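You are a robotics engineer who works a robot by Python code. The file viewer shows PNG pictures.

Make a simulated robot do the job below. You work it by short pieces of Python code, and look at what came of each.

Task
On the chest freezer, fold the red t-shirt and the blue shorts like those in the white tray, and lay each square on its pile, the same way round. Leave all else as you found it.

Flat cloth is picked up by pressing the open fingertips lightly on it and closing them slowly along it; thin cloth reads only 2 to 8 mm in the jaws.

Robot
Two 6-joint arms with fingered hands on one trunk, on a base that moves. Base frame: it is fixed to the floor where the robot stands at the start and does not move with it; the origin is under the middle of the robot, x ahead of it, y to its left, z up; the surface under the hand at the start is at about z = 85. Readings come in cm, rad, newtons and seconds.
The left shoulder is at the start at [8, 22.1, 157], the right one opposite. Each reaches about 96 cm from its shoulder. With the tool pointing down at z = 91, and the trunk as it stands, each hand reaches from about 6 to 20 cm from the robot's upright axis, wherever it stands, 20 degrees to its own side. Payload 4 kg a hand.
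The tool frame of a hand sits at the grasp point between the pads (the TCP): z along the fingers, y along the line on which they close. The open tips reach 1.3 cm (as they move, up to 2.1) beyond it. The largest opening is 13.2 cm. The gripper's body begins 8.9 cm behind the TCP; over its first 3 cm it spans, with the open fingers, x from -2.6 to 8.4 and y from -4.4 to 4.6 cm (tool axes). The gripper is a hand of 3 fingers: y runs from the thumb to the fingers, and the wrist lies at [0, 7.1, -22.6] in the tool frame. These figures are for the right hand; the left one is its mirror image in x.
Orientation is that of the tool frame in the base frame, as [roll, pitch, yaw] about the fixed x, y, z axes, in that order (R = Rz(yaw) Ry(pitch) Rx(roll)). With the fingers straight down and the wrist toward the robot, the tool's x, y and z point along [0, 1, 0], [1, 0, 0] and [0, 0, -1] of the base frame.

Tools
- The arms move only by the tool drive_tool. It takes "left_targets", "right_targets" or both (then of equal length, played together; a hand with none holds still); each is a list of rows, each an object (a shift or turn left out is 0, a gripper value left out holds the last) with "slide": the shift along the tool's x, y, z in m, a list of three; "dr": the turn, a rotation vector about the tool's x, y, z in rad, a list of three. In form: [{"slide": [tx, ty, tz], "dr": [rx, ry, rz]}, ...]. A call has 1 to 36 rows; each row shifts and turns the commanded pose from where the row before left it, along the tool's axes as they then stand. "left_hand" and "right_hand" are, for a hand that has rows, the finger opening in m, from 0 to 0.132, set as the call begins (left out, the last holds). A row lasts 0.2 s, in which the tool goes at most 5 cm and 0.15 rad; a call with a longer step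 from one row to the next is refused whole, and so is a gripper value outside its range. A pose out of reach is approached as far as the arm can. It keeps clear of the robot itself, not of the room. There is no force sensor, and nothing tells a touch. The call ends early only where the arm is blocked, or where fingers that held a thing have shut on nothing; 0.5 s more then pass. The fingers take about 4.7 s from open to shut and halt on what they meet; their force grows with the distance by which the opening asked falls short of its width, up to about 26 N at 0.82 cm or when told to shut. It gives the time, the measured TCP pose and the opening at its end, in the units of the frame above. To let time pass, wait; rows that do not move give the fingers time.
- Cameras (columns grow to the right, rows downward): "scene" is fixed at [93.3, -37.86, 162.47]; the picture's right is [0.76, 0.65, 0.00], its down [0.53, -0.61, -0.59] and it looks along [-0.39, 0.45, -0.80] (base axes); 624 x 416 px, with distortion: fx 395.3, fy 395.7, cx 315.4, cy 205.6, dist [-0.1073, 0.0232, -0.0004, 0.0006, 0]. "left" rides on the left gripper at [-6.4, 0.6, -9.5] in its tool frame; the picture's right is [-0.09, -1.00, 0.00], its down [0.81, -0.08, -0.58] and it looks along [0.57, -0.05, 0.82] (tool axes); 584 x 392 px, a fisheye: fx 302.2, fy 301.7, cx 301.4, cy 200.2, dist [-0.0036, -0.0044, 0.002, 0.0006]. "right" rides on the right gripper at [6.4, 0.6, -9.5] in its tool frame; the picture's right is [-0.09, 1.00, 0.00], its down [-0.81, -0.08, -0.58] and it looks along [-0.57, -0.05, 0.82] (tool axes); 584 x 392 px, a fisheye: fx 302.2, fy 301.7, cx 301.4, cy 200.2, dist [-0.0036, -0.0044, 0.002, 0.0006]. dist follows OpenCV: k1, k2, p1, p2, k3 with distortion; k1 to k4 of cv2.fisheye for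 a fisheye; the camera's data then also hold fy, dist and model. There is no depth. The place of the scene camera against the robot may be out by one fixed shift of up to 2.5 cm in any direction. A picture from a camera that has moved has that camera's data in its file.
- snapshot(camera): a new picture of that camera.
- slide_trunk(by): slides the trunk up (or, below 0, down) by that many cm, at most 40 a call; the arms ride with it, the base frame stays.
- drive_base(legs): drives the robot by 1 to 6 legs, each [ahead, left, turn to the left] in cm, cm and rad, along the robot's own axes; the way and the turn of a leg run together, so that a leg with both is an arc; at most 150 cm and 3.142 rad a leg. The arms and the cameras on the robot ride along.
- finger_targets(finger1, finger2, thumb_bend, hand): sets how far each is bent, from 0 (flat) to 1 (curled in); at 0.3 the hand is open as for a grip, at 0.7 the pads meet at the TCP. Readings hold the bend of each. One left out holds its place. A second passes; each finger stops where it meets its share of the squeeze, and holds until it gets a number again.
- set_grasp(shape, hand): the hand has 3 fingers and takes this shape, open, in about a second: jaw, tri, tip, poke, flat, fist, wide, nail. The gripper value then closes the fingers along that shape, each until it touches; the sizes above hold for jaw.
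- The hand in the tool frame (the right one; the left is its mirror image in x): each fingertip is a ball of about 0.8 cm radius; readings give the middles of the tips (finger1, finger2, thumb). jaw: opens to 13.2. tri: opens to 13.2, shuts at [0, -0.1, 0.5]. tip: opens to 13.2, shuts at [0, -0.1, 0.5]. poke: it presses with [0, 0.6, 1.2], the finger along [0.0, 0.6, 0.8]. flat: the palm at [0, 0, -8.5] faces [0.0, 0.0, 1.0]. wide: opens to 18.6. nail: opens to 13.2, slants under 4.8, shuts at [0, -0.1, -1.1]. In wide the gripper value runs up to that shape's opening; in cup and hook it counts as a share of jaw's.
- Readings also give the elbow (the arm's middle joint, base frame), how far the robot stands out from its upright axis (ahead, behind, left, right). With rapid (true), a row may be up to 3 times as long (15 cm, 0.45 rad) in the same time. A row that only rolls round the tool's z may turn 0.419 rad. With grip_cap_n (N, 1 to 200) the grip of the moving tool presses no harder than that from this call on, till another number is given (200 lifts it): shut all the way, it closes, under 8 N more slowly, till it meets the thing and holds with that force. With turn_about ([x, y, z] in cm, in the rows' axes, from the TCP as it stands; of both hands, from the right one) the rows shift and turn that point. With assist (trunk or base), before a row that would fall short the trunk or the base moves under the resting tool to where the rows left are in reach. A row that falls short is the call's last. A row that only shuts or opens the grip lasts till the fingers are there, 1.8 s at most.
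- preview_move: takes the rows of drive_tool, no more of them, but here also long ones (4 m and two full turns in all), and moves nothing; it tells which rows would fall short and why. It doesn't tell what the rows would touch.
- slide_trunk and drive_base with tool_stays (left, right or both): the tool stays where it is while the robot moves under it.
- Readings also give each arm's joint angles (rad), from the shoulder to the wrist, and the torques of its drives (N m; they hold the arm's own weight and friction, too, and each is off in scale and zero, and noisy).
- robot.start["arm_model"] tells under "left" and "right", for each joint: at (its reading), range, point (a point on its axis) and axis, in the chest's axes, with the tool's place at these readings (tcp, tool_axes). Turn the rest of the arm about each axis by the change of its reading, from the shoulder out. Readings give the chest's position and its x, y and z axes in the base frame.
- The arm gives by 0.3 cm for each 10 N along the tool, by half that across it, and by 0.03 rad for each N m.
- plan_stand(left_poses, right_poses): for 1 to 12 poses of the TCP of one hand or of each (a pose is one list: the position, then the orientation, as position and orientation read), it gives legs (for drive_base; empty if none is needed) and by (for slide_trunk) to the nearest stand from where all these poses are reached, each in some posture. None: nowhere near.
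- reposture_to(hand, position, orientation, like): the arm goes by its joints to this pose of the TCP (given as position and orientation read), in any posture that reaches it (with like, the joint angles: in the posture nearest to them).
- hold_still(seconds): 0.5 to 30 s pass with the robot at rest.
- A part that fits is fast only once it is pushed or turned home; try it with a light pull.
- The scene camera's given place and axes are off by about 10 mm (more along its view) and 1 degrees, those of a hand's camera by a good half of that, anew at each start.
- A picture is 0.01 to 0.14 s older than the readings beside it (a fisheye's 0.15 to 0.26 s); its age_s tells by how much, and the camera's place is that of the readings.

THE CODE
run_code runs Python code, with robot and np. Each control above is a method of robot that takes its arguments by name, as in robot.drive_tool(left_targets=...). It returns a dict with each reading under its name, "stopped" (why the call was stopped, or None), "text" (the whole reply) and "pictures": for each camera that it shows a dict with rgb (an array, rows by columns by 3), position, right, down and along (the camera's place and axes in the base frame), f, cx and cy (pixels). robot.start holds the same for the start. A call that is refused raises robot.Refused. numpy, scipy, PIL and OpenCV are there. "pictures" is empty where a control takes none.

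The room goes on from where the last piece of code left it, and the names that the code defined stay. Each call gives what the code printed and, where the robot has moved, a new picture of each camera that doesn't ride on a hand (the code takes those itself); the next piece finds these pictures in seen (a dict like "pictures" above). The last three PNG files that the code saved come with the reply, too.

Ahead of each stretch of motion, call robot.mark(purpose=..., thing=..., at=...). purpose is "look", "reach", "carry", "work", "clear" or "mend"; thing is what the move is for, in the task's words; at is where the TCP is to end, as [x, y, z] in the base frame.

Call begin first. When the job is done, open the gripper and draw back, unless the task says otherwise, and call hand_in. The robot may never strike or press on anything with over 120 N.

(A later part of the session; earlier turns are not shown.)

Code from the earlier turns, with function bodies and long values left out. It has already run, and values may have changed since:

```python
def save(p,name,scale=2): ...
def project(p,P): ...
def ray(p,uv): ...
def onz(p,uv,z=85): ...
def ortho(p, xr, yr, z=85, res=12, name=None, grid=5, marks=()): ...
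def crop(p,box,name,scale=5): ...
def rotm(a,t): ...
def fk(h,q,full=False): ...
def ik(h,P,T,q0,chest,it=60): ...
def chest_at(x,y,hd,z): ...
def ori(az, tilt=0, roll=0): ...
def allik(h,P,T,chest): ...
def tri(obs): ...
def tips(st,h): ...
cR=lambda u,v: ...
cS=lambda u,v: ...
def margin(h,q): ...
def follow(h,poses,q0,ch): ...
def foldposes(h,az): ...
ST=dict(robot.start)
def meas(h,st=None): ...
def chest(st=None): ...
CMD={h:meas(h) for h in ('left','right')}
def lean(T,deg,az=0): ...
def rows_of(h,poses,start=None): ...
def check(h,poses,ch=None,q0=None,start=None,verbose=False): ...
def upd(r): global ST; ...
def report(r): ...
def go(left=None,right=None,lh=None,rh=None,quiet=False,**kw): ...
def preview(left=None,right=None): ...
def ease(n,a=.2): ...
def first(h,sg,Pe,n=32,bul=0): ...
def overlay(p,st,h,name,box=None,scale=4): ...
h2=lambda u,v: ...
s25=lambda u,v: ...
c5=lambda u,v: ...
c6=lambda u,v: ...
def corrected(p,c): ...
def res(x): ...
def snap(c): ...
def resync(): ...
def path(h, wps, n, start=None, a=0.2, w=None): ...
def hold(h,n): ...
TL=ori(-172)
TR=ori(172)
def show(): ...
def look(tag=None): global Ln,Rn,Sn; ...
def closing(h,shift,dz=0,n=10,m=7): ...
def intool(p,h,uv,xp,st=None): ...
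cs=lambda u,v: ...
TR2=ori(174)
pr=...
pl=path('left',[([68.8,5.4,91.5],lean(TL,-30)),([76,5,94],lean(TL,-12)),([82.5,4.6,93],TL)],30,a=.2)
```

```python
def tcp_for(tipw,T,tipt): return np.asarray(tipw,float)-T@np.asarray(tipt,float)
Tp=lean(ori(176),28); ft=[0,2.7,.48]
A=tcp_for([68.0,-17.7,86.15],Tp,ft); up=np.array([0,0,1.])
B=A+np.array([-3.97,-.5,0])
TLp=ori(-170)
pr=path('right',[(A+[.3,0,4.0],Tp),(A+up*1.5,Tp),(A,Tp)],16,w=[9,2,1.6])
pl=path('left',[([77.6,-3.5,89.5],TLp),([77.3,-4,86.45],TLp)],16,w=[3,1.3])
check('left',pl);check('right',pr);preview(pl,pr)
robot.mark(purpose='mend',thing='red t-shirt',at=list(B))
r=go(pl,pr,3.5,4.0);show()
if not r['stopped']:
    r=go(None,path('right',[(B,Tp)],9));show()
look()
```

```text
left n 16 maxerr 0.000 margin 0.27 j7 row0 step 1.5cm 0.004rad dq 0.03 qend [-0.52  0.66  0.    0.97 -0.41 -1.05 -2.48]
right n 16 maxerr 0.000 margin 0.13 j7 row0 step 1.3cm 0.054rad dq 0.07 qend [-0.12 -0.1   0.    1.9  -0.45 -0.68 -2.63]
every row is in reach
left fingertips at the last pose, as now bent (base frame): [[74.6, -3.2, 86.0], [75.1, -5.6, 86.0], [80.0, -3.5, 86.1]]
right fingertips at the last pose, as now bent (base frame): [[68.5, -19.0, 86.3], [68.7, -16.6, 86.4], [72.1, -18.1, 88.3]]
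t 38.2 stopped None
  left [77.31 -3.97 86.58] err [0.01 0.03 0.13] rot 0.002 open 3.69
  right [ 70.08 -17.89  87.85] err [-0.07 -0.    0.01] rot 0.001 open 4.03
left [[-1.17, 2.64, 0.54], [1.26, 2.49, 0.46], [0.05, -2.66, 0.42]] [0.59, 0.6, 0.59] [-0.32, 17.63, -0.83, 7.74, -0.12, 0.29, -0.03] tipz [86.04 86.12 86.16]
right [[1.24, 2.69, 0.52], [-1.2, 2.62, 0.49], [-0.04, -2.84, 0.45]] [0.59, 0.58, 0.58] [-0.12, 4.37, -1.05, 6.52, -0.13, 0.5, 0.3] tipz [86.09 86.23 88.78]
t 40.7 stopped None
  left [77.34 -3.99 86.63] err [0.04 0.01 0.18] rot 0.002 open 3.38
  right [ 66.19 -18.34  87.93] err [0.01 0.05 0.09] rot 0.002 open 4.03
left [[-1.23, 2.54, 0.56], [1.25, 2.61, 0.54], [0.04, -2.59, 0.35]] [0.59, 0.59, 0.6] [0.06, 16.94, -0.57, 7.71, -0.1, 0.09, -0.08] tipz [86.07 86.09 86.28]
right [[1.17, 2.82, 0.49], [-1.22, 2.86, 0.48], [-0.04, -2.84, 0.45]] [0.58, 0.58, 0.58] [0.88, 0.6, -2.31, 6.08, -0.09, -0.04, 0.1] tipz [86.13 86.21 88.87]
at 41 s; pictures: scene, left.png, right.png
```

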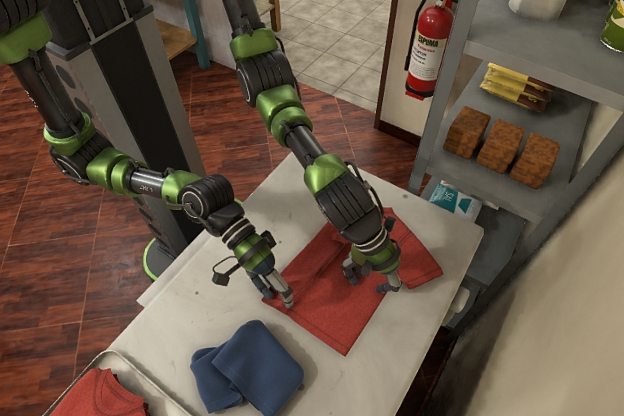

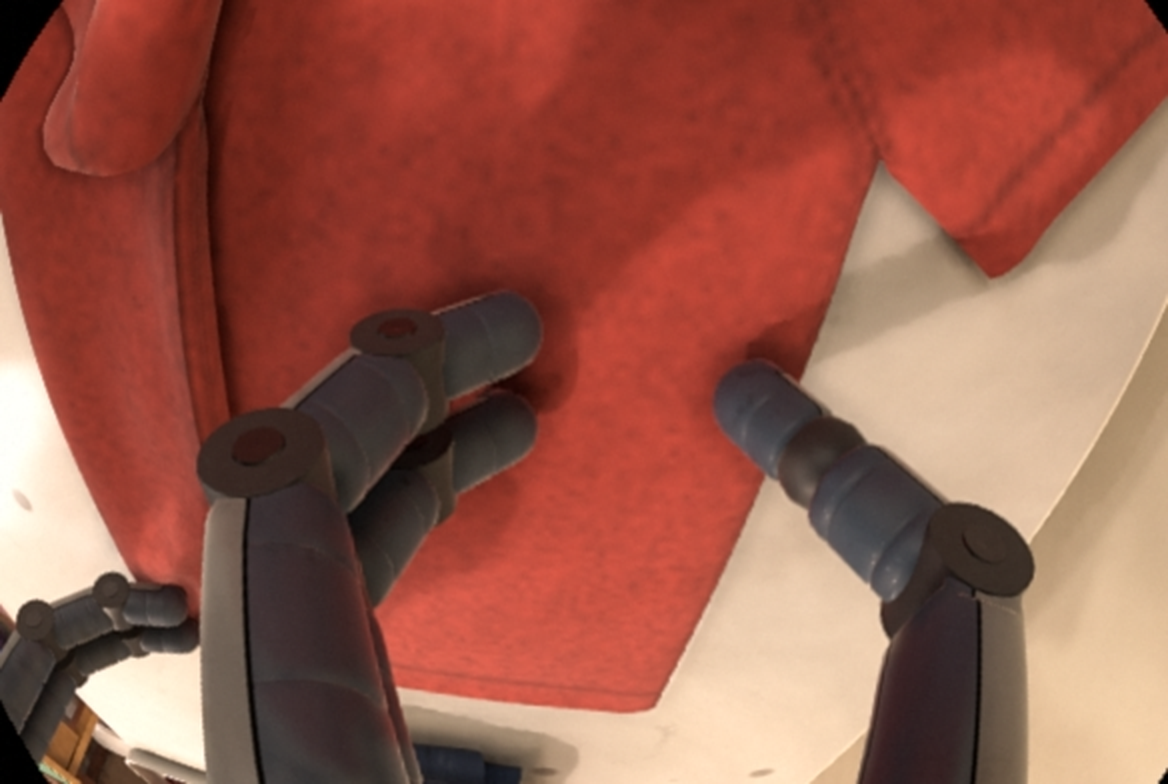

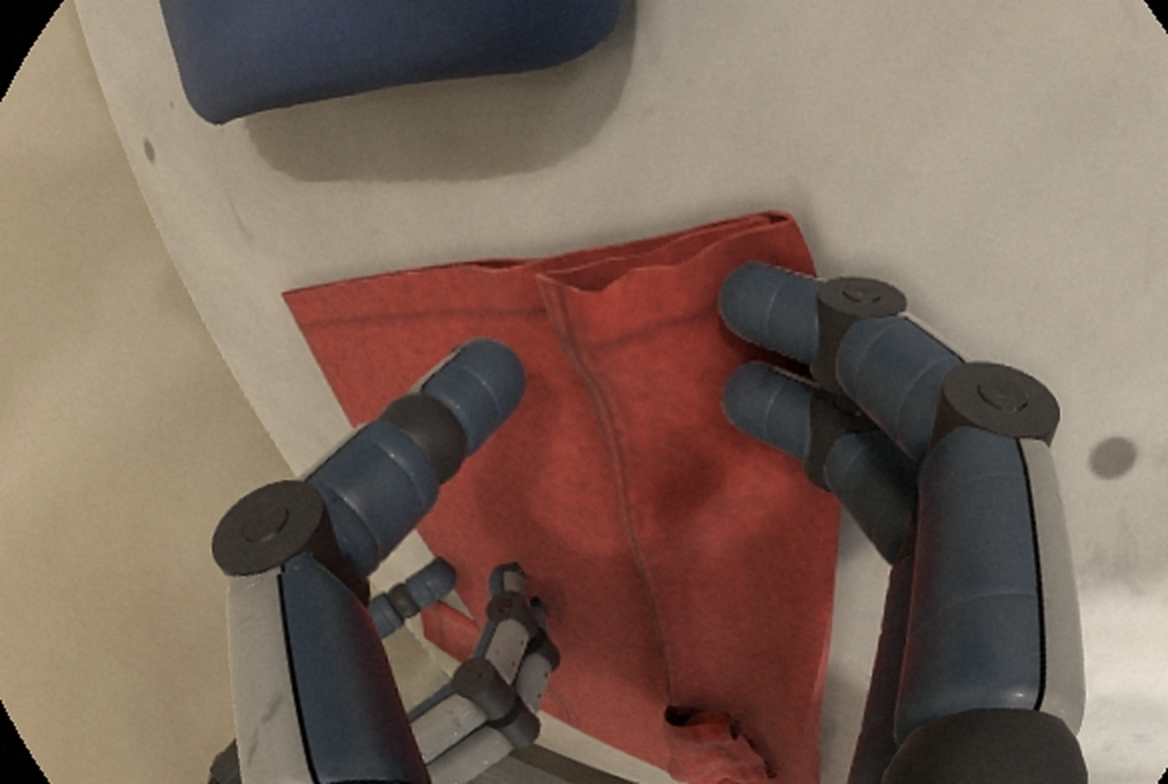

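```python
TRf=lean(ori(175),-7);TLf=lean(ori(-174),-7)
Pr,Tr=CMD['right'];Pl,Tl=CMD['left']
pr=path('right',[(Pr+[0.2,0,2.5],Tr),([73,-17.5,92],lean(ori(175),12)),([81.8,-16.5,89.3],TRf)],18,w=[3,8,10])
pl=path('left',[(Pl+[0,0.2,2.5],Tl),([81.5,1,91],lean(ori(-172),-3)),([85.8,5.8,89.3],TLf)],18,w=[3,6,7])
check('left',pl);check('right',pr)
robot.mark(purpose='reach',thing='red t-shirt',at=[81.8,-16.5,89.3])
r=go(pl,pr,2.2,2.0);show();look()
ortho(Sn,(50,95),(-28,24),85.3,20,'o1.png')
```

```text
left n 18 maxerr 0.057 margin 0.01 j4 row15 step 1.6cm 0.012rad dq 0.19 qend [-0.32  1.05  0.    0.35 -0.21 -0.85 -2.76]
right n 18 maxerr 0.000 margin 0.13 j7 row16 step 1.6cm 0.051rad dq 0.11 qend [-0.05  0.59  0.    1.19 -0.16 -1.23 -2.87]
t 42.3 stopped stopped in row 5 (left hand): the held thing left the tool; the commanded pose is now the measured one
  left [77.34 -3.73 88.99] err [0. 0. 0.] rot 0.000 open 2.13
  right [ 66.66 -18.37  90.55] err [0. 0. 0.] rot 0.000 open 2.0
left [[-1.16, 1.94, 0.54], [1.2, 1.85, 0.54], [0.01, -1.95, 0.44]] [0.63, 0.64, 0.64] [-0.13, 18.77, -0.68, 9.36, -0.39, 0.37, -0.01] tipz [88.46 88.46 88.54]
right [[1.11, 1.85, 0.54], [-1.21, 1.69, 0.47], [0.02, -1.82, 0.42]] [0.64, 0.64, 0.64] [0.45, 4.66, -1.52, 8.93, -0.03, 0.71, 0.14] tipz [89.23 89.43 90.96]
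at 42 s; pictures: scene, left.png, right.png, o1.png
```

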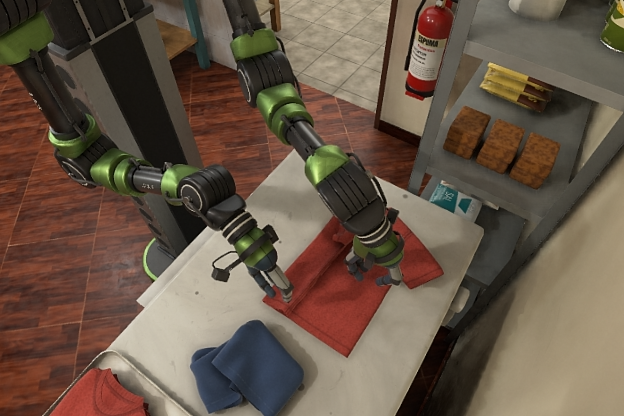

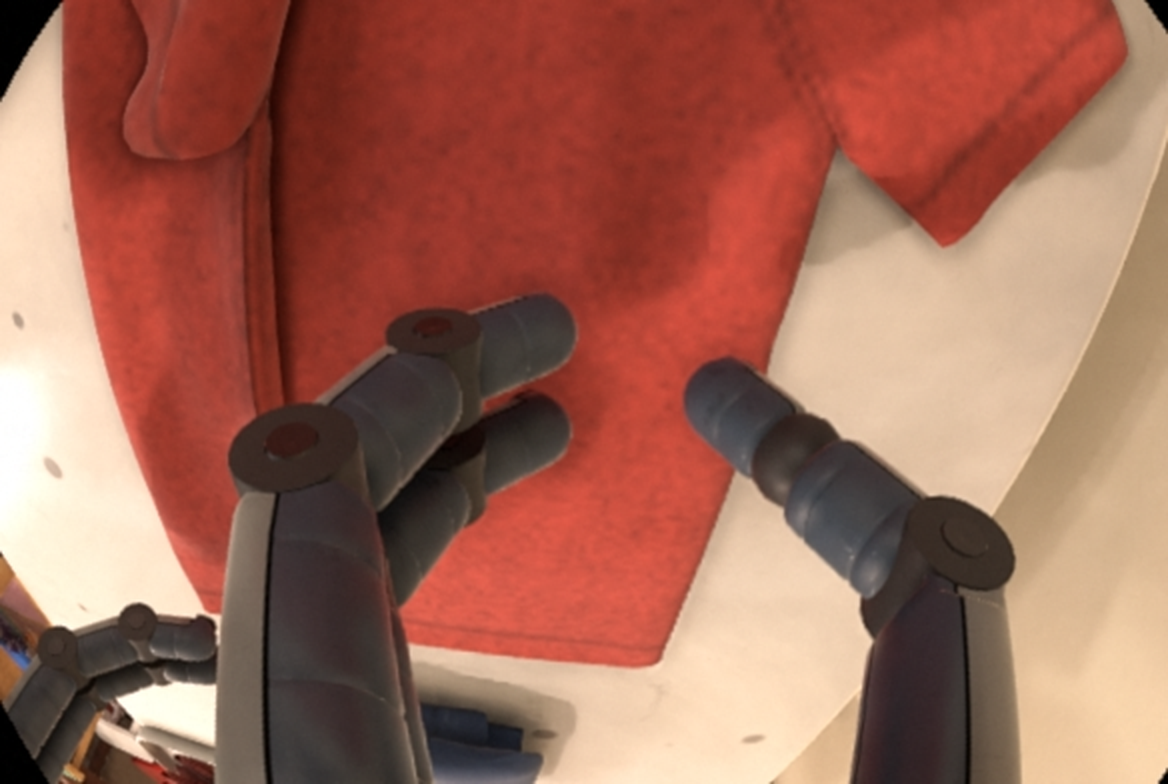

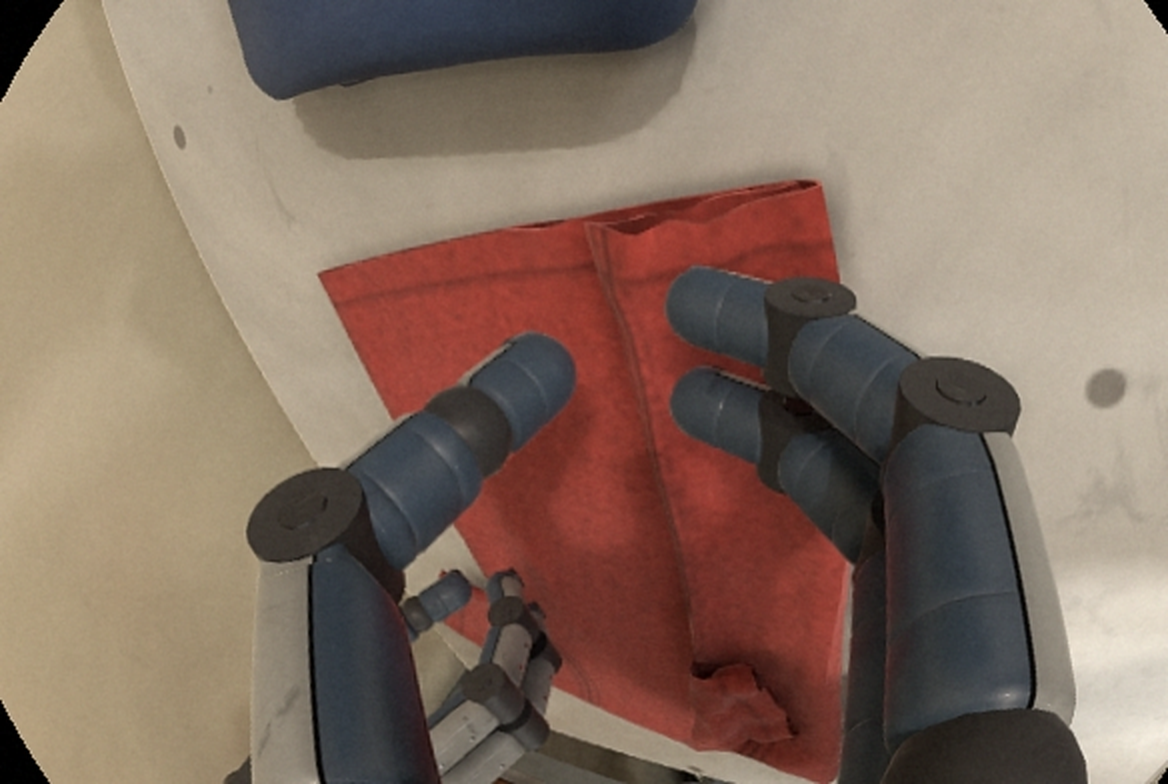

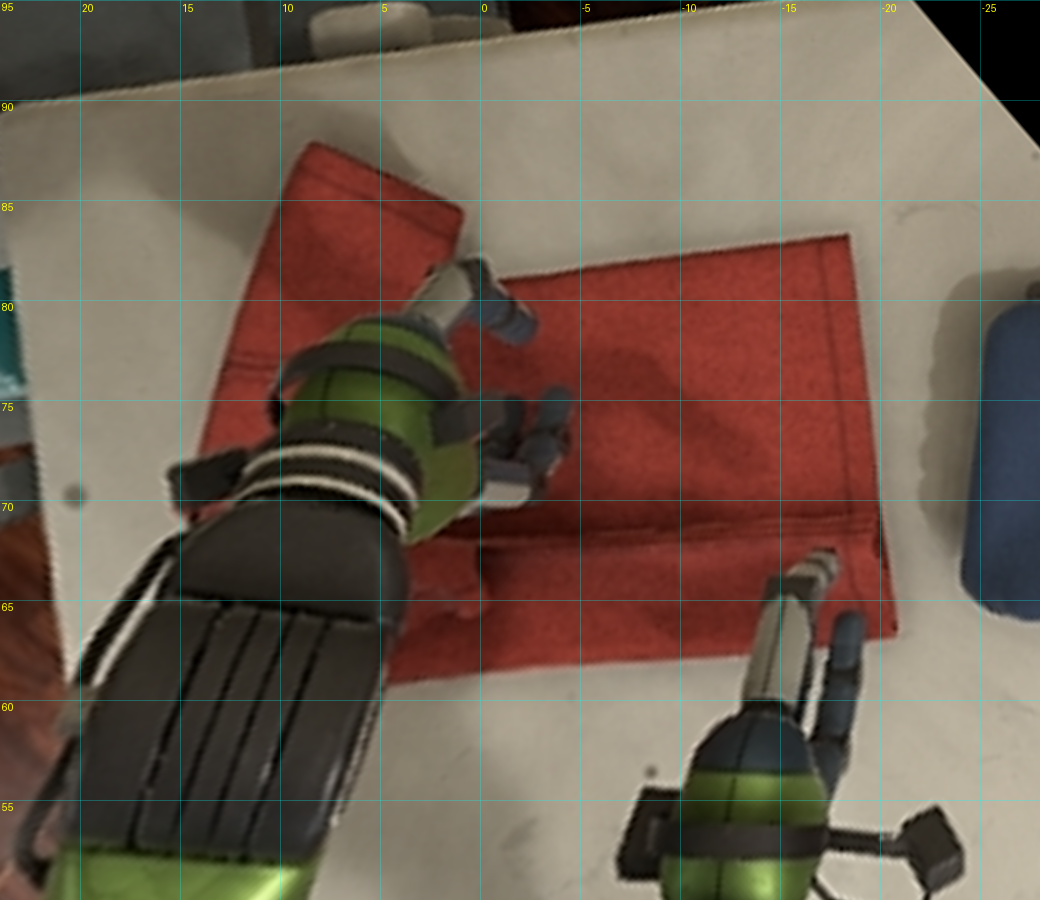

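```python
cp,cRm=chest()
for dz in (0,-3,-5,-7):
    ch=(cp+[0,0,dz],cRm);print(dz)
    for h,ps in (('left',[([86.8,6.3,86.4],TLf),([75,5,97],lean(ori(-174),14)),([62.5,3.5,88],lean(ori(-174),32))]),('right',[([82.3,-16.5,86.4],TRf),([77,-17,91],lean(ori(175),14)),([72,-17.5,87.5],lean(ori(175),32))])):
        for q,e in follow(h,ps,ST[h+'_joint angles'],ch): print(' ',h,q,round(e,3),'elbow',ch[0]+ch[1]@fk(h,q,True)[2][3])
print(onz(Ln,[h2(1128,52),h2(948,247),h2(836,150),h2(660,664)],85.3),onz(Rn,[h2(318,272),h2(821,181),h2(586,224)],85.3))
```

```text
0
  left [-0.31  0.97  0.    0.43 -0.19 -0.85 -2.79] 0.099 elbow [ 47.03  11.91 120.07]
  left [-0.4   0.4   0.    1.65 -0.31 -1.15 -2.76] 0.0 elbow [ 31.76  12.93 104.92]
  left [-0.59 -0.12  0.    1.89 -0.8  -0.74 -2.25] 0.0 elbow [ 13.9   18.05 100.35]
  right [-0.04  0.6   0.    1.09 -0.17 -1.14 -2.86] 0.0 elbow [ 44.17 -21.81 109.27]
  right [-0.08  0.23  0.    1.71 -0.27 -1.03 -2.81] 0.0 elbow [ 32.2  -23.4  102.37]
  right [-0.13 -0.08  0.    1.83 -0.57 -0.59 -2.51] 0.0 elbow [ 20.94 -25.79 100.28]
-3
  left [-0.31  1.01  0.    0.43 -0.19 -0.89 -2.79] 0.063 elbow [ 47.68  11.79 118.34]
  left [-0.4   0.43  0.    1.69 -0.3  -1.23 -2.79] 0.0 elbow [ 32.75  12.66 102.5 ]
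  left [-0.59 -0.11  0.    1.96 -0.74 -0.8  -2.34] 0.0 elbow [14.26 17.87 97.34]
  right [-0.04  0.61  0.    1.17 -0.16 -1.22 -2.87] 0.0 elbow [ 44.31 -21.78 106.39]
  right [-0.08  0.26  0.    1.76 -0.25 -1.11 -2.83] 0.0 elbow [ 33.01 -23.22  99.67]
  right [-0.13 -0.07  0.    1.91 -0.51 -0.67 -2.58] 0.0 elbow [ 21.29 -25.69  97.29]
-5
  left [-0.31  1.07  0.    0.36 -0.2  -0.88 -2.78] 0.044 elbow [ 48.62  11.62 118.45]
  left [-0.4   0.45  0.    1.72 -0.3  -1.28 -2.8 ] 0.0 elbow [ 33.49  12.45 100.96]
  left [-0.59 -0.09  0.    2.01 -0.7  -0.84 -2.39] 0.0 elbow [14.63 17.68 95.34]
  right [-0.04  0.62  0.    1.21 -0.16 -1.27 -2.88] 0.0 elbow [ 44.53 -21.75 104.59]
  right [-0.08  0.28  0.    1.8  -0.25 -1.17 -2.85] 0.0 elbow [ 33.67 -23.08  97.93]
  right [-0.13 -0.06  0.    1.96 -0.47 -0.72 -2.62] 0.0 elbow [ 21.66 -25.59  95.31]
-7
  left [-0.31  1.2   0.    0.14 -0.22 -0.8  -2.75] 0.012 elbow [ 50.2   11.33 121.12]
  left [-0.48  0.7   0.    1.72 -0.42 -1.72  3.  ] 0.963 elbow [ 39.85   8.46 104.81]
  left [-0.61 -0.02  0.    2.07 -0.65 -0.96  3.  ] 0.839 elbow [17.03 16.42 93.46]
  right [-0.04  0.63  0.    1.25 -0.16 -1.32 -2.89] 0.0 elbow [ 44.82 -21.69 102.86]
  right [-0.08  0.3   0.    1.83 -0.24 -1.22 -2.86] 0.0 elbow [ 34.41 -22.92  96.24]
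  right [-0.13 -0.04  0.    2.01 -0.45 -0.77 -2.66] 0.0 elbow [ 22.15 -25.46  93.33]
[[ 88.1    8.34  85.3 ]
 [ 84.81   0.68  85.3 ]
 [ 80.83   1.79  85.3 ]
 [ 83.4  -18.56  85.3 ]] [[ 83.15 -18.42  85.3 ]
 [ 63.45 -20.78  85.3 ]
 [ 69.96 -19.65  85.3 ]]
at 42 s; pictures: none, as the robot has not moved
```

```python
def okpath(h,ps,**k):
    o=check(h,ps,**k); return max(e for q,e in o)<3e-3
robot.mark(purpose='reach',thing='red t-shirt',at=[82,-16.5,86.4])
r=robot.drive_base(legs=[[4.5,0,0]]);upd(r);resync();print(r['stopped'],ST['robot x, y, heading'],CMD['left'][0],CMD['right'][0])
TRf=lean(ori(175),-6);TLf=lean(ori(-176),-4)
# right: thumb 0.9 outside the edge, 1.9 from the hem
gr=tcp_for([83.0+.95,-16.5,85.88],TRf,[0,-1.85,.42])
gl=tcp_for([87.3+.75,6.4,85.9],TLf,[0,-1.95,.44])
print(gr,gl)
pr=path('right',[([78,-17,90.5],lean(ori(175),5)),(gr+[0,0,2],TRf),(gr,TRf)],15,w=[8,5,2.5])
pl=path('left',[(gl+[-.6,-1,2.4],TLf),(gl,TLf)],15,w=[9,3])
if okpath('left',pl) and okpath('right',pr):
    r=go(pl,pr);show();print(tips(ST,'left'),tips(ST,'right'))
look()
```

```text
stopped in leg 1: the robot was blocked (the scanner: something stands in the base's way); the commanded pose is now the measured one [11.47, -4.54, 0.13] [79.35 -3.48 88.96] [ 68.67 -18.12  90.54]
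[ 82.16 -16.34  86.49] [86.14  6.26 86.47]
left n 15 maxerr 0.000 margin 0.20 j7 row10 step 1.5cm 0.014rad dq 0.06 qend [-0.32  0.92  0.    0.5  -0.21 -0.82 -2.79]
right n 15 maxerr 0.000 margin 0.13 j7 row11 step 1.6cm 0.058rad dq 0.11 qend [-0.05  0.52  0.    1.23 -0.17 -1.18 -2.86]
t 48.4 stopped None
  left [86.26  6.22 86.63] err [ 0.12 -0.04  0.16] rot 0.003 open 2.13
  right [ 82.18 -16.31  86.66] err [0.02 0.03 0.17] rot 0.004 open 2.0
left [[-1.16, 1.94, 0.54], [1.2, 1.85, 0.54], [0.01, -1.95, 0.44]] [0.63, 0.64, 0.64] [0.63, 19.6, -0.74, 8.59, -0.26, 0.28, -0.08] tipz [86.22 86.21 86.06]
right [[1.11, 1.85, 0.54], [-1.19, 1.81, 0.51], [0.02, -1.82, 0.42]] [0.64, 0.64, 0.64] [0.56, 13.45, -1.16, 6.84, -0.21, 0.44, 0.15] tipz [86.32 86.32 86.06]
[[84.21  7.24 86.22]
 [84.47  4.89 86.21]
 [88.17  6.35 86.06]] [[ 80.19 -17.25  86.32]
 [ 80.44 -14.97  86.32]
 [ 83.94 -16.49  86.06]]
at 48 s; pictures: scene, left.png, right.png
```

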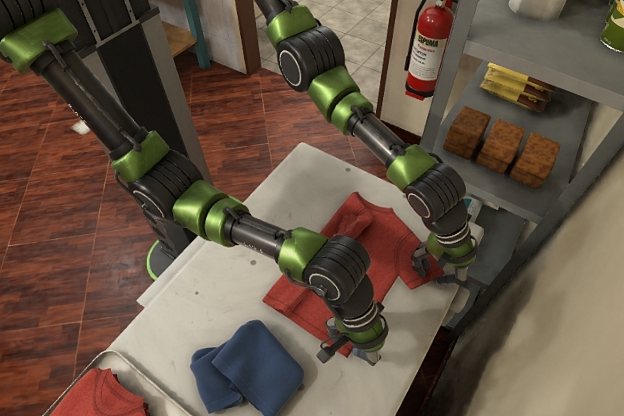

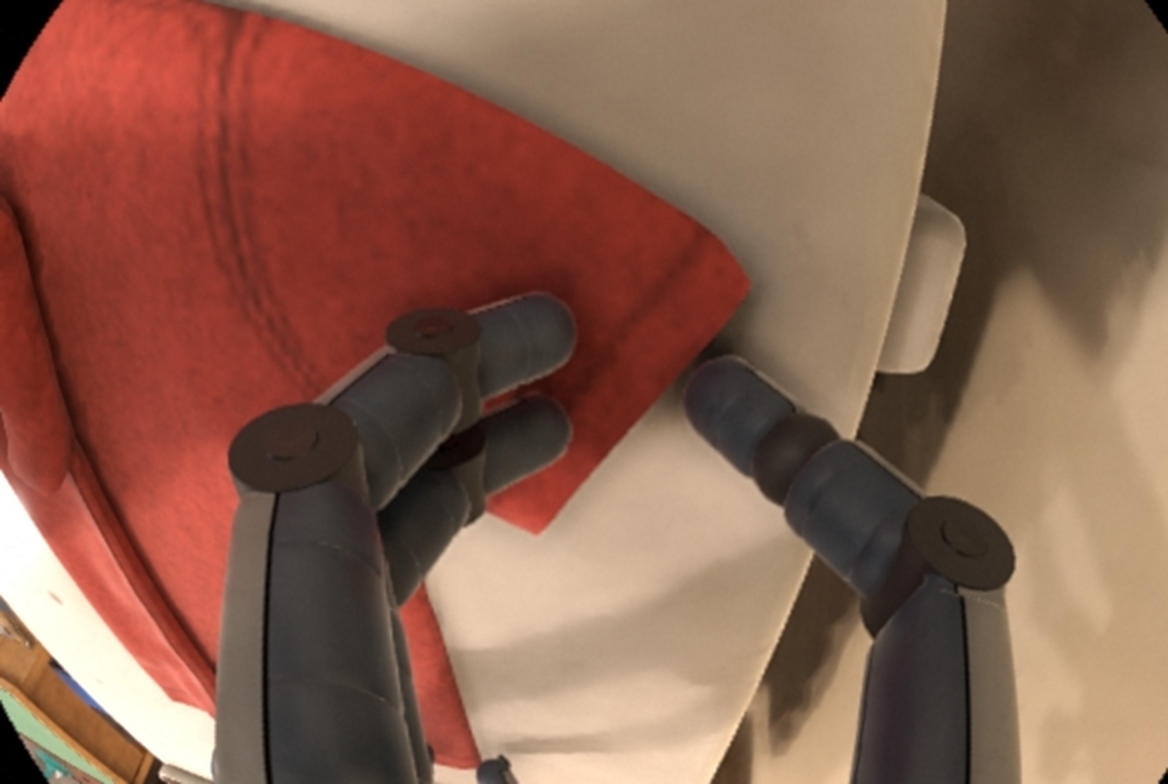

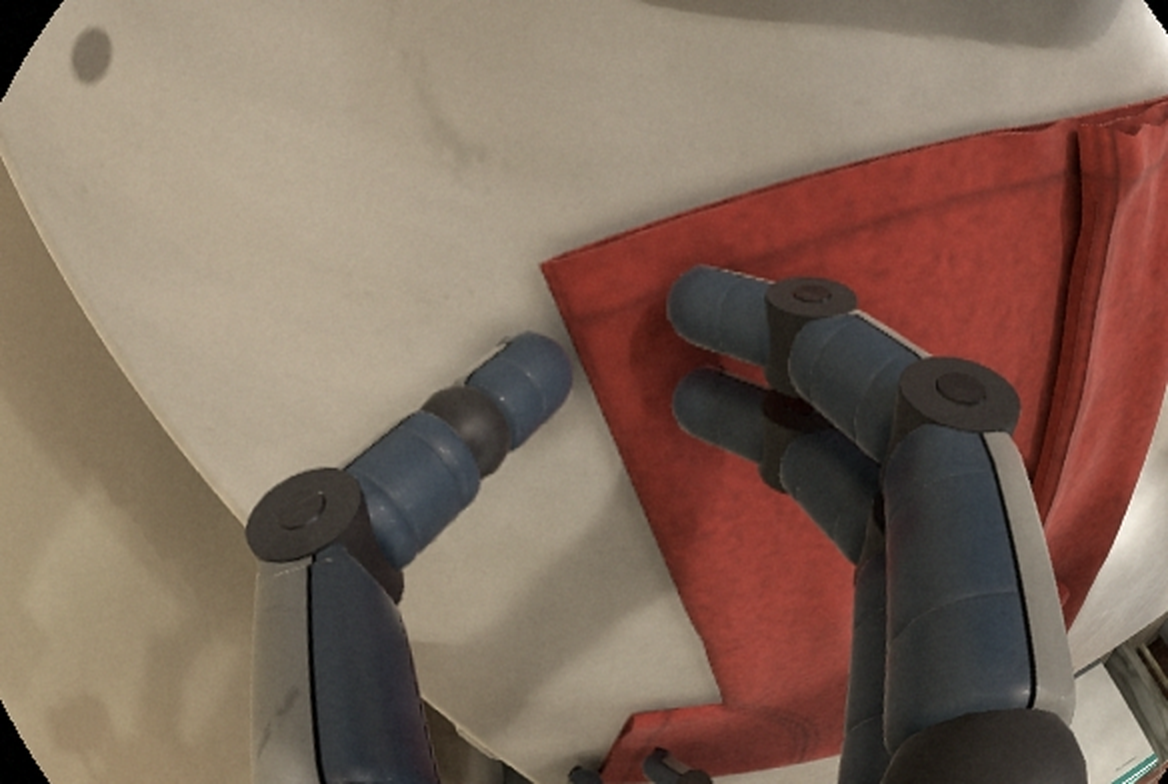

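```python
robot.mark(purpose='work',thing='red t-shirt',at=[81.4,-16.3,86.3])
r=go(closing('left',.8,-.2,9,4),closing('right',.8,-.2,9,4),0,0)
show();look()
```

```text
t 50.5 stopped None
  left [85.43  6.24 86.56] err [0.09 0.03 0.23] rot 0.005 open 0.0
  right [ 81.33 -16.24  86.52] err [-0.04  0.03  0.15] rot 0.004 open 0.0
left [[-1.22, 0.2, 0.58], [1.14, 0.21, 0.48], [-0.01, -0.42, 0.23]] [0.72, 0.72, 0.7] [0.78, 17.17, -0.65, 7.3, -0.14, 0.33, -0.06] tipz [86.   86.09 86.3 ]
right [[1.22, 0.09, 0.53], [-1.18, -0.02, 0.48], [-0.03, -0.19, 0.2]] [0.73, 0.73, 0.7] [1.25, 12.53, -1.19, 6.19, -0.28, 0.3, 0.09] tipz [86.02 86.03 86.3 ]
at 51 s; pictures: scene, left.png, right.png
```

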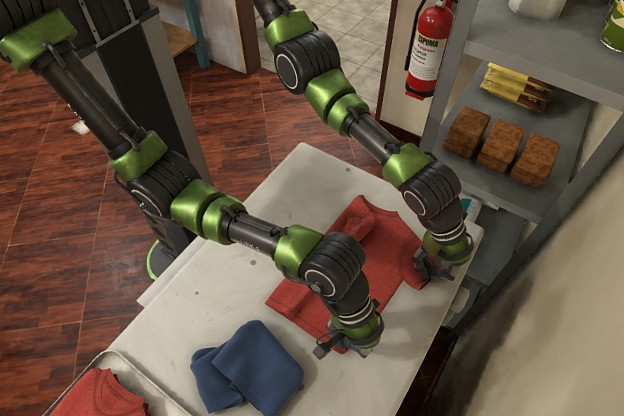

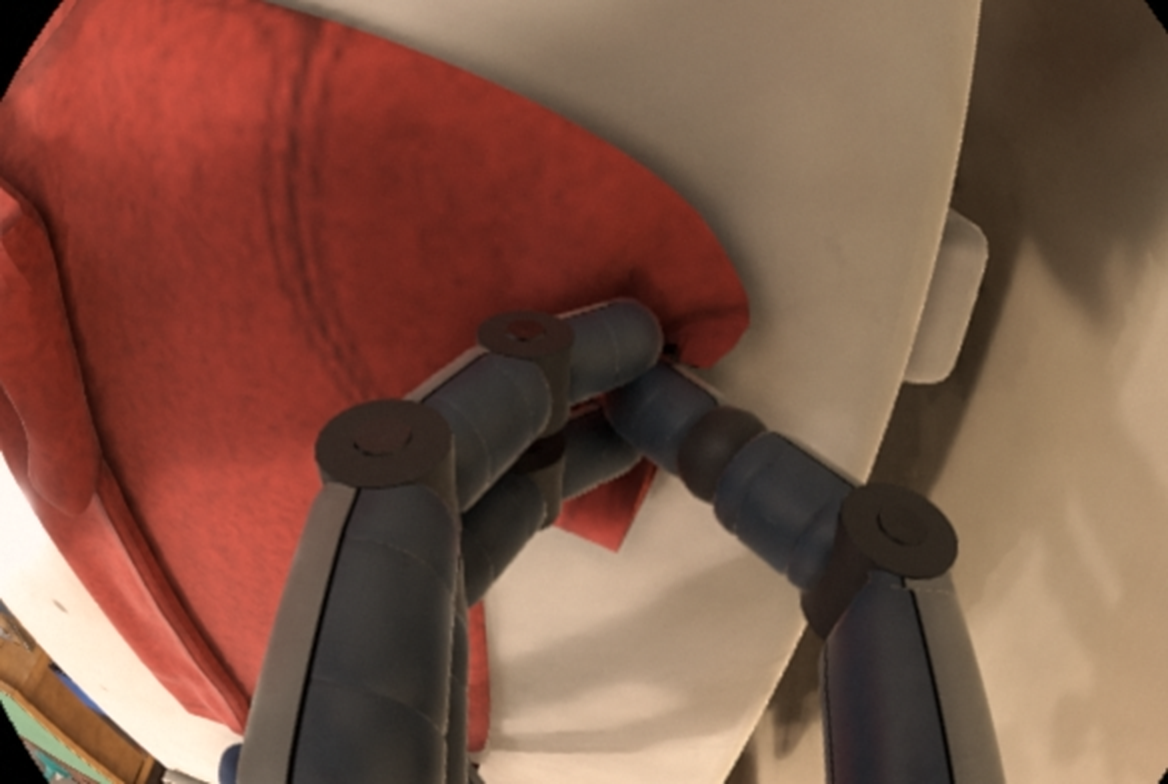

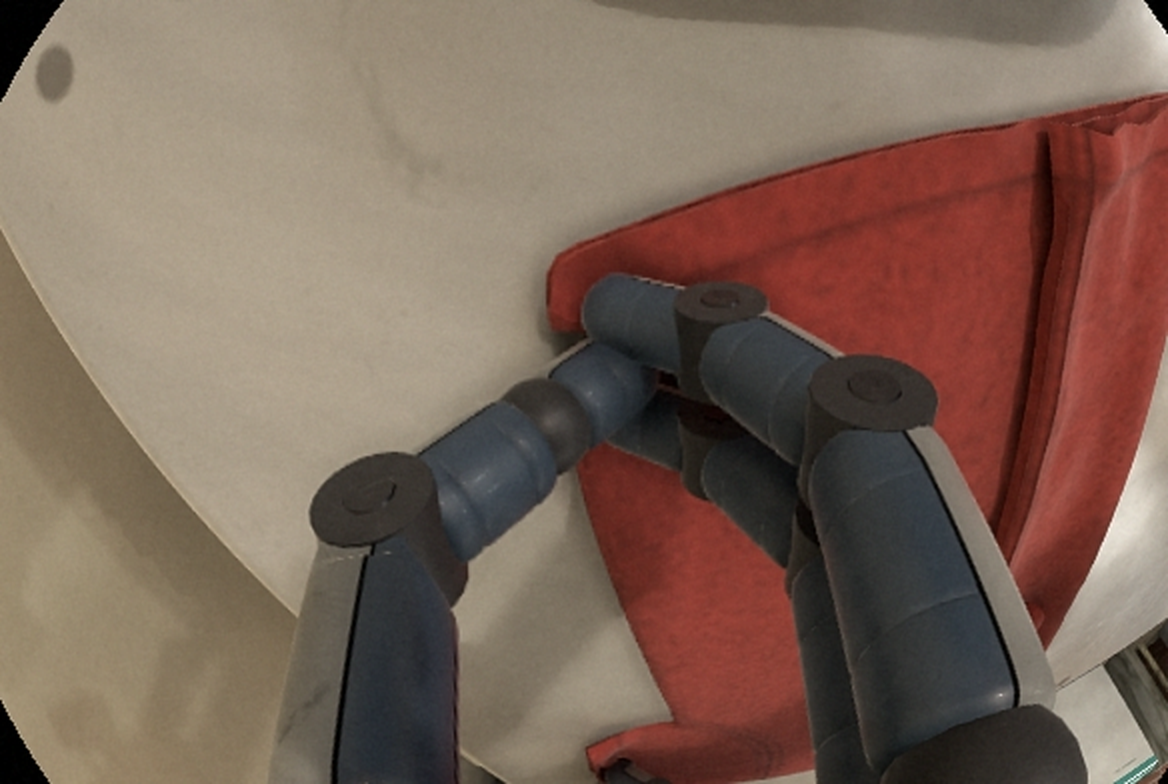

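```python
Pl,Tl=CMD['left'];Pr,Tr=CMD['right']
pl=path('left',[(Pl+[-.8,-.1,3.2],lean(Tl,3))],6);pr=path('right',[(Pr+[-.5,-.1,2.2],lean(Tr,3))],6)
robot.mark(purpose='work',thing='red t-shirt',at=list(pr[-1][0]))
r=go(pl,pr);show();look()
crop(Sn,(300,200,490,380),'c1.png',6)
```

```text
t 52.3 stopped None
  left [84.54  6.13 89.51] err [-0.    0.02 -0.02] rot 0.003 open 0.0
  right [ 80.88 -16.34  88.58] err [0.01 0.03 0.01] rot 0.005 open 0.0
left [[-1.22, 0.2, 0.58], [1.14, 0.21, 0.48], [-0.01, -0.31, 0.3]] [0.72, 0.72, 0.7] [-0.22, 20.42, -0.86, 8.77, -0.17, 0.42, -0.04] tipz [88.94 89.03 89.2 ]
right [[1.18, 0.39, 0.5], [-1.23, 0.3, 0.42], [-0.03, -0.29, 0.33]] [0.71, 0.72, 0.7] [0.87, 14.83, -1.06, 7.72, -0.07, 0.61, 0.05] tipz [88.11 88.17 88.23]
at 53 s; pictures: scene, left.png, right.png, c1.png
```

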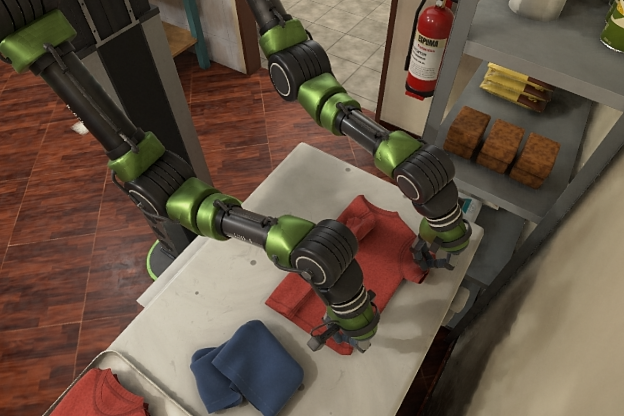

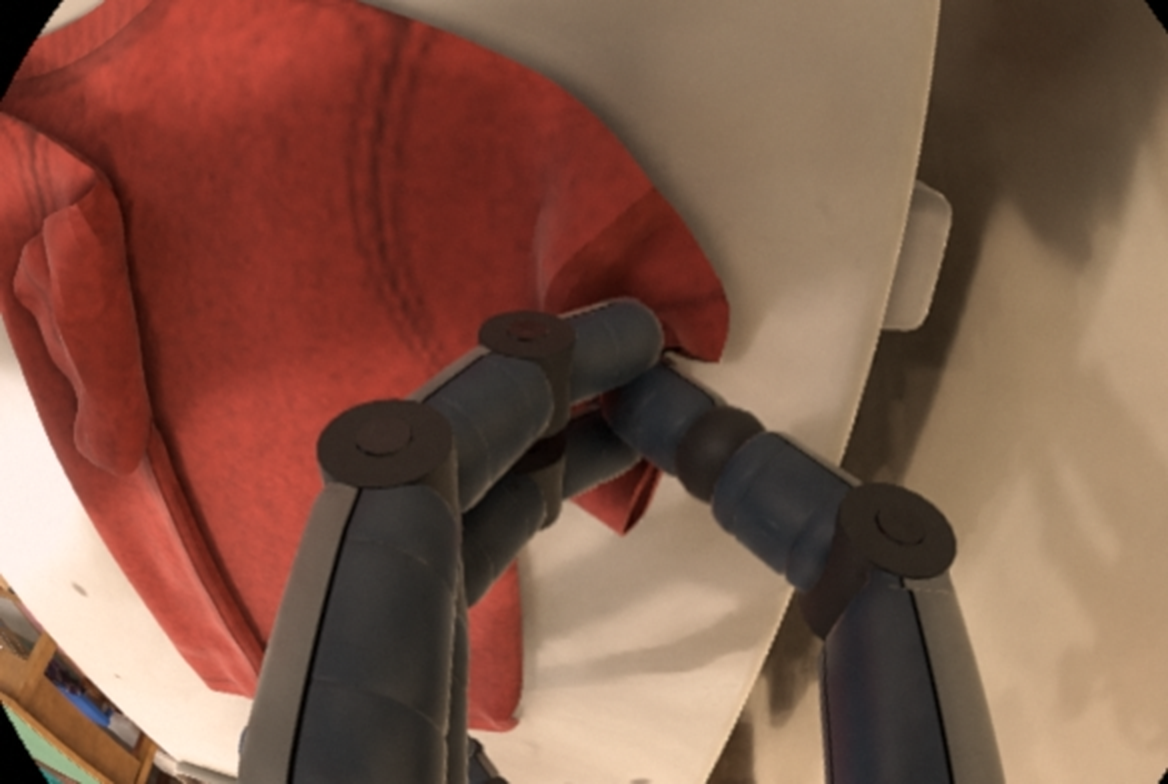

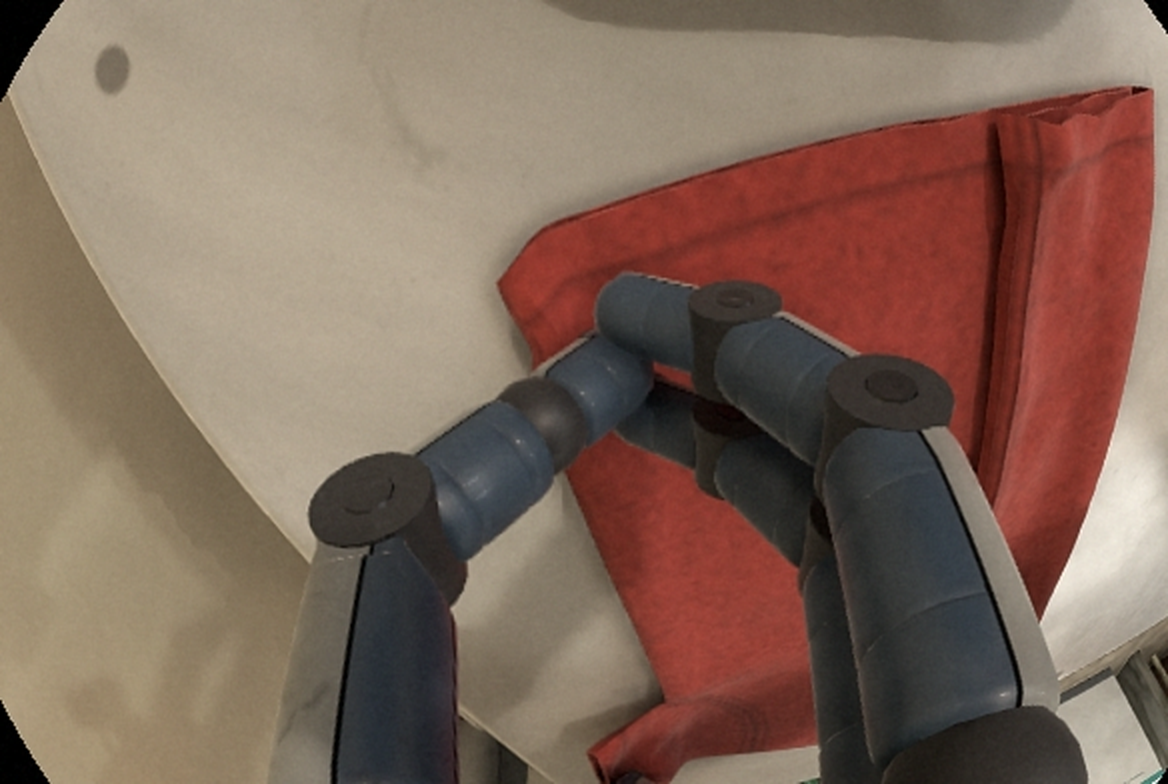

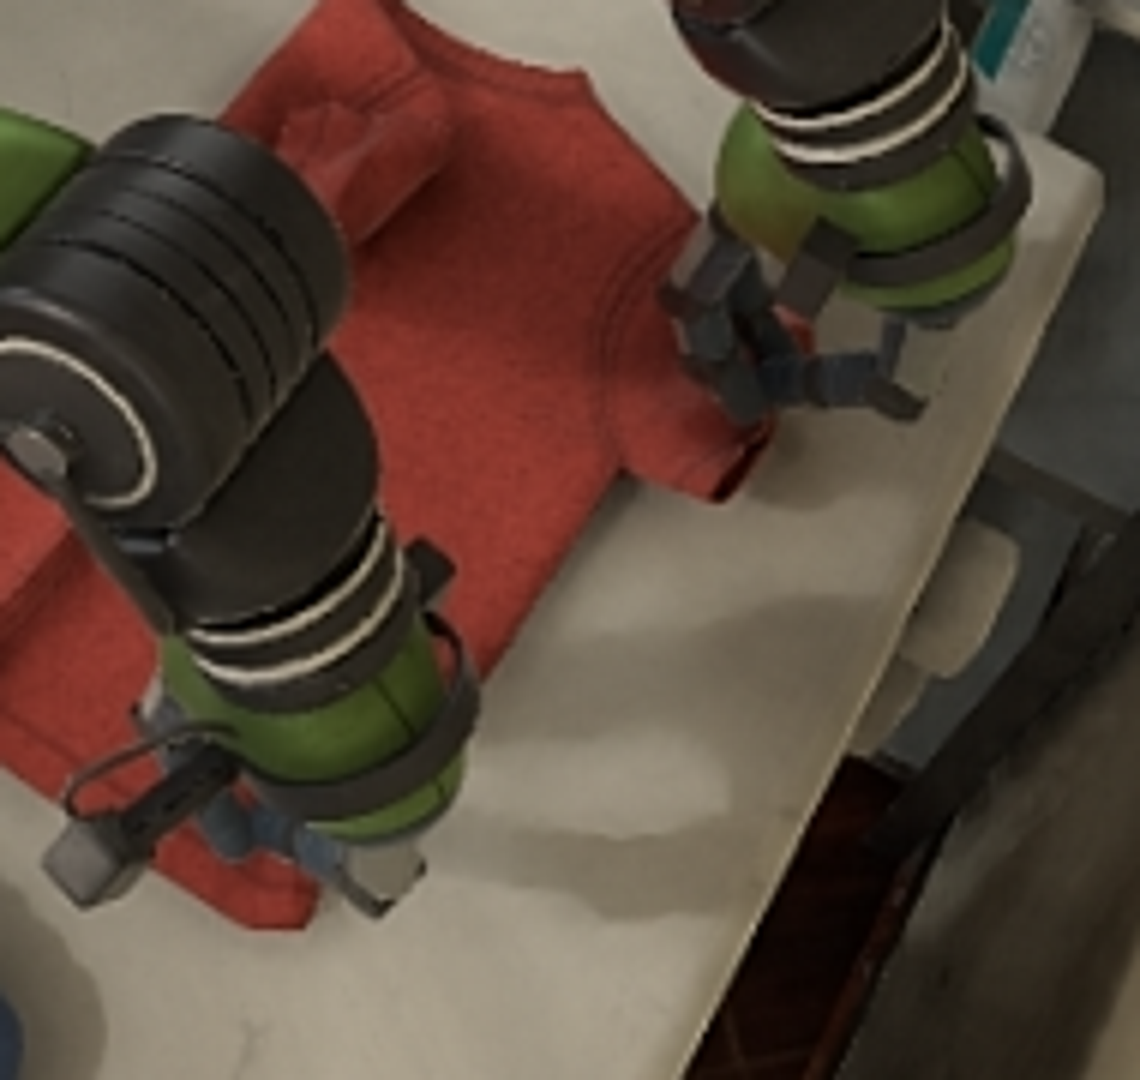

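```python
E=onz(Rn,[h2(535,365),h2(570,480),h2(665,700),h2(498,285),h2(545,228),h2(700,175),h2(1152,88),h2(997,115)],85.3);print(E)
ortho(Sn,(50,95),(-28,24),85.3,20,'o1.png')
```

```text
[[ 83.2  -15.16  85.3 ]
 [ 83.23 -11.13  85.3 ]
 [ 82.25   3.51  85.3 ]
 [ 83.51 -17.54  85.3 ]
 [ 82.06 -18.67  85.3 ]
 [ 78.34 -19.2   85.3 ]
 [ 63.16 -20.96  85.3 ]
 [ 70.05 -19.97  85.3 ]]
at 53 s; pictures: o1.png
```

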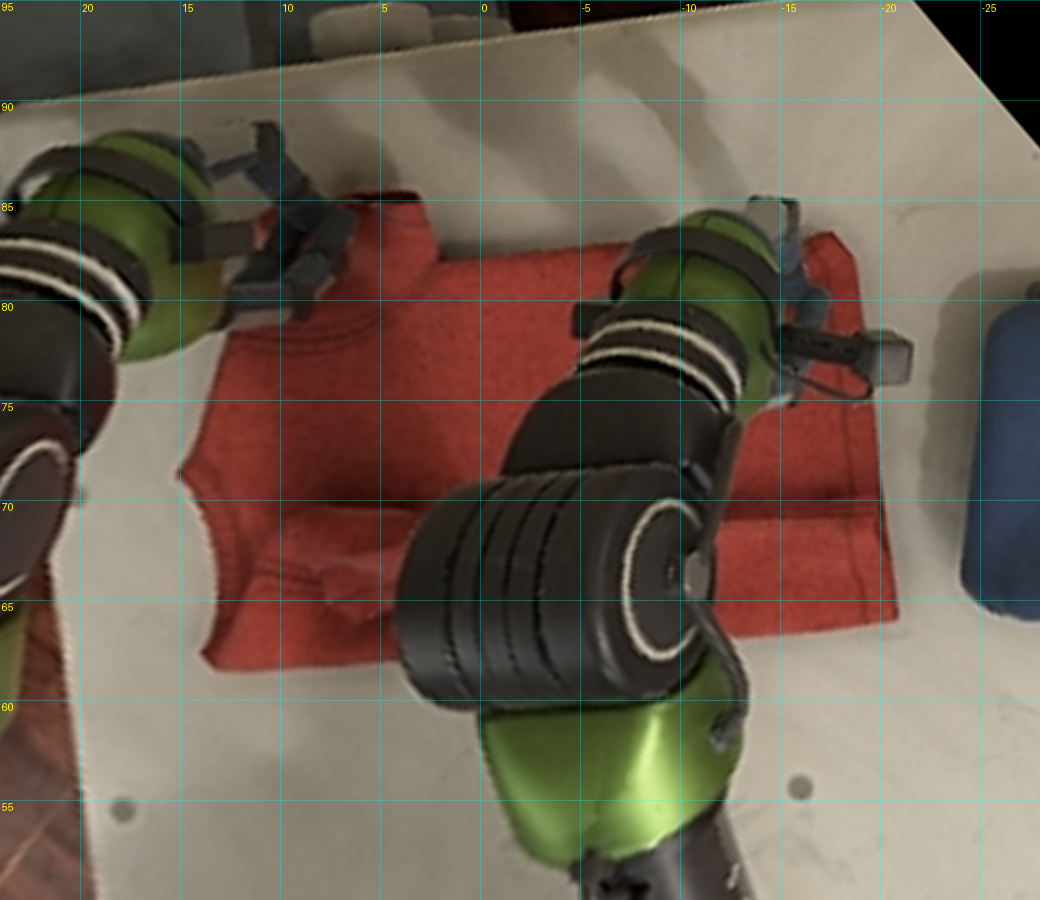

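```python
TRf=lean(ori(175),-7)
gr=tcp_for([84.05,-16.5,85.72],TRf,[0,-2.25,.42])
robot.mark(purpose='mend',thing='red t-shirt',at=list(gr))
pr=path('right',[(gr+[0,0,1.9],TRf),(gr,TRf)],10,w=[6,4])
r=go(None,pr,None,2.8);show();print(tips(ST,'right'))
Ra=snap('right');save(Ra,'c1.png')
r=go(None,closing('right',1.5,-.05,10,5),None,0);show()
look()
```

```text
t 55.2 stopped None
  left [84.49  6.12 89.54] err [-0.05  0.01  0.01] rot 0.003 open 0.0
  right [ 82.   -16.29  86.68] err [0.12 0.01 0.27] rot 0.007 open 2.81
left [[-1.22, 0.2, 0.58], [1.14, 0.21, 0.48], [-0.01, -0.31, 0.3]] [0.72, 0.72, 0.7] [0.41, 20.84, -0.72, 9.23, -0.18, 0.5, -0.09] tipz [88.97 89.06 89.23]
right [[1.16, 2.17, 0.5], [-1.18, 2.17, 0.46], [-0.06, -2.21, 0.35]] [0.62, 0.62, 0.61] [-0.22, 12.92, -1.44, 5.45, 0.15, 0.12, 0.15] tipz [86.45 86.46 86.08]
[[ 79.69 -17.25  86.45]
 [ 79.91 -14.92  86.46]
 [ 84.15 -16.43  86.08]]
t 57.3 stopped None
  left [84.5   6.15 89.53] err [-0.04  0.04 -0.  ] rot 0.003 open 0.0
  right [ 80.39 -16.11  86.65] err [-0.    0.06  0.11] rot 0.002 open 0.0
left [[-1.22, 0.2, 0.58], [1.14, 0.21, 0.48], [-0.01, -0.31, 0.3]] [0.72, 0.72, 0.7] [0.39, 20.45, -0.72, 9.13, -0.21, 0.43, -0.1] tipz [88.96 89.05 89.22]
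right [[1.2, 0.62, 0.59], [-1.18, 0.55, 0.57], [0.0, -0.78, 0.56]] [0.71, 0.7, 0.7] [1.07, 13.84, -1.11, 7.14, -0.11, 0.41, -0.02] tipz [86.15 86.14 86.  ]
at 57 s; pictures: scene, c1.png, left.png, right.png
```

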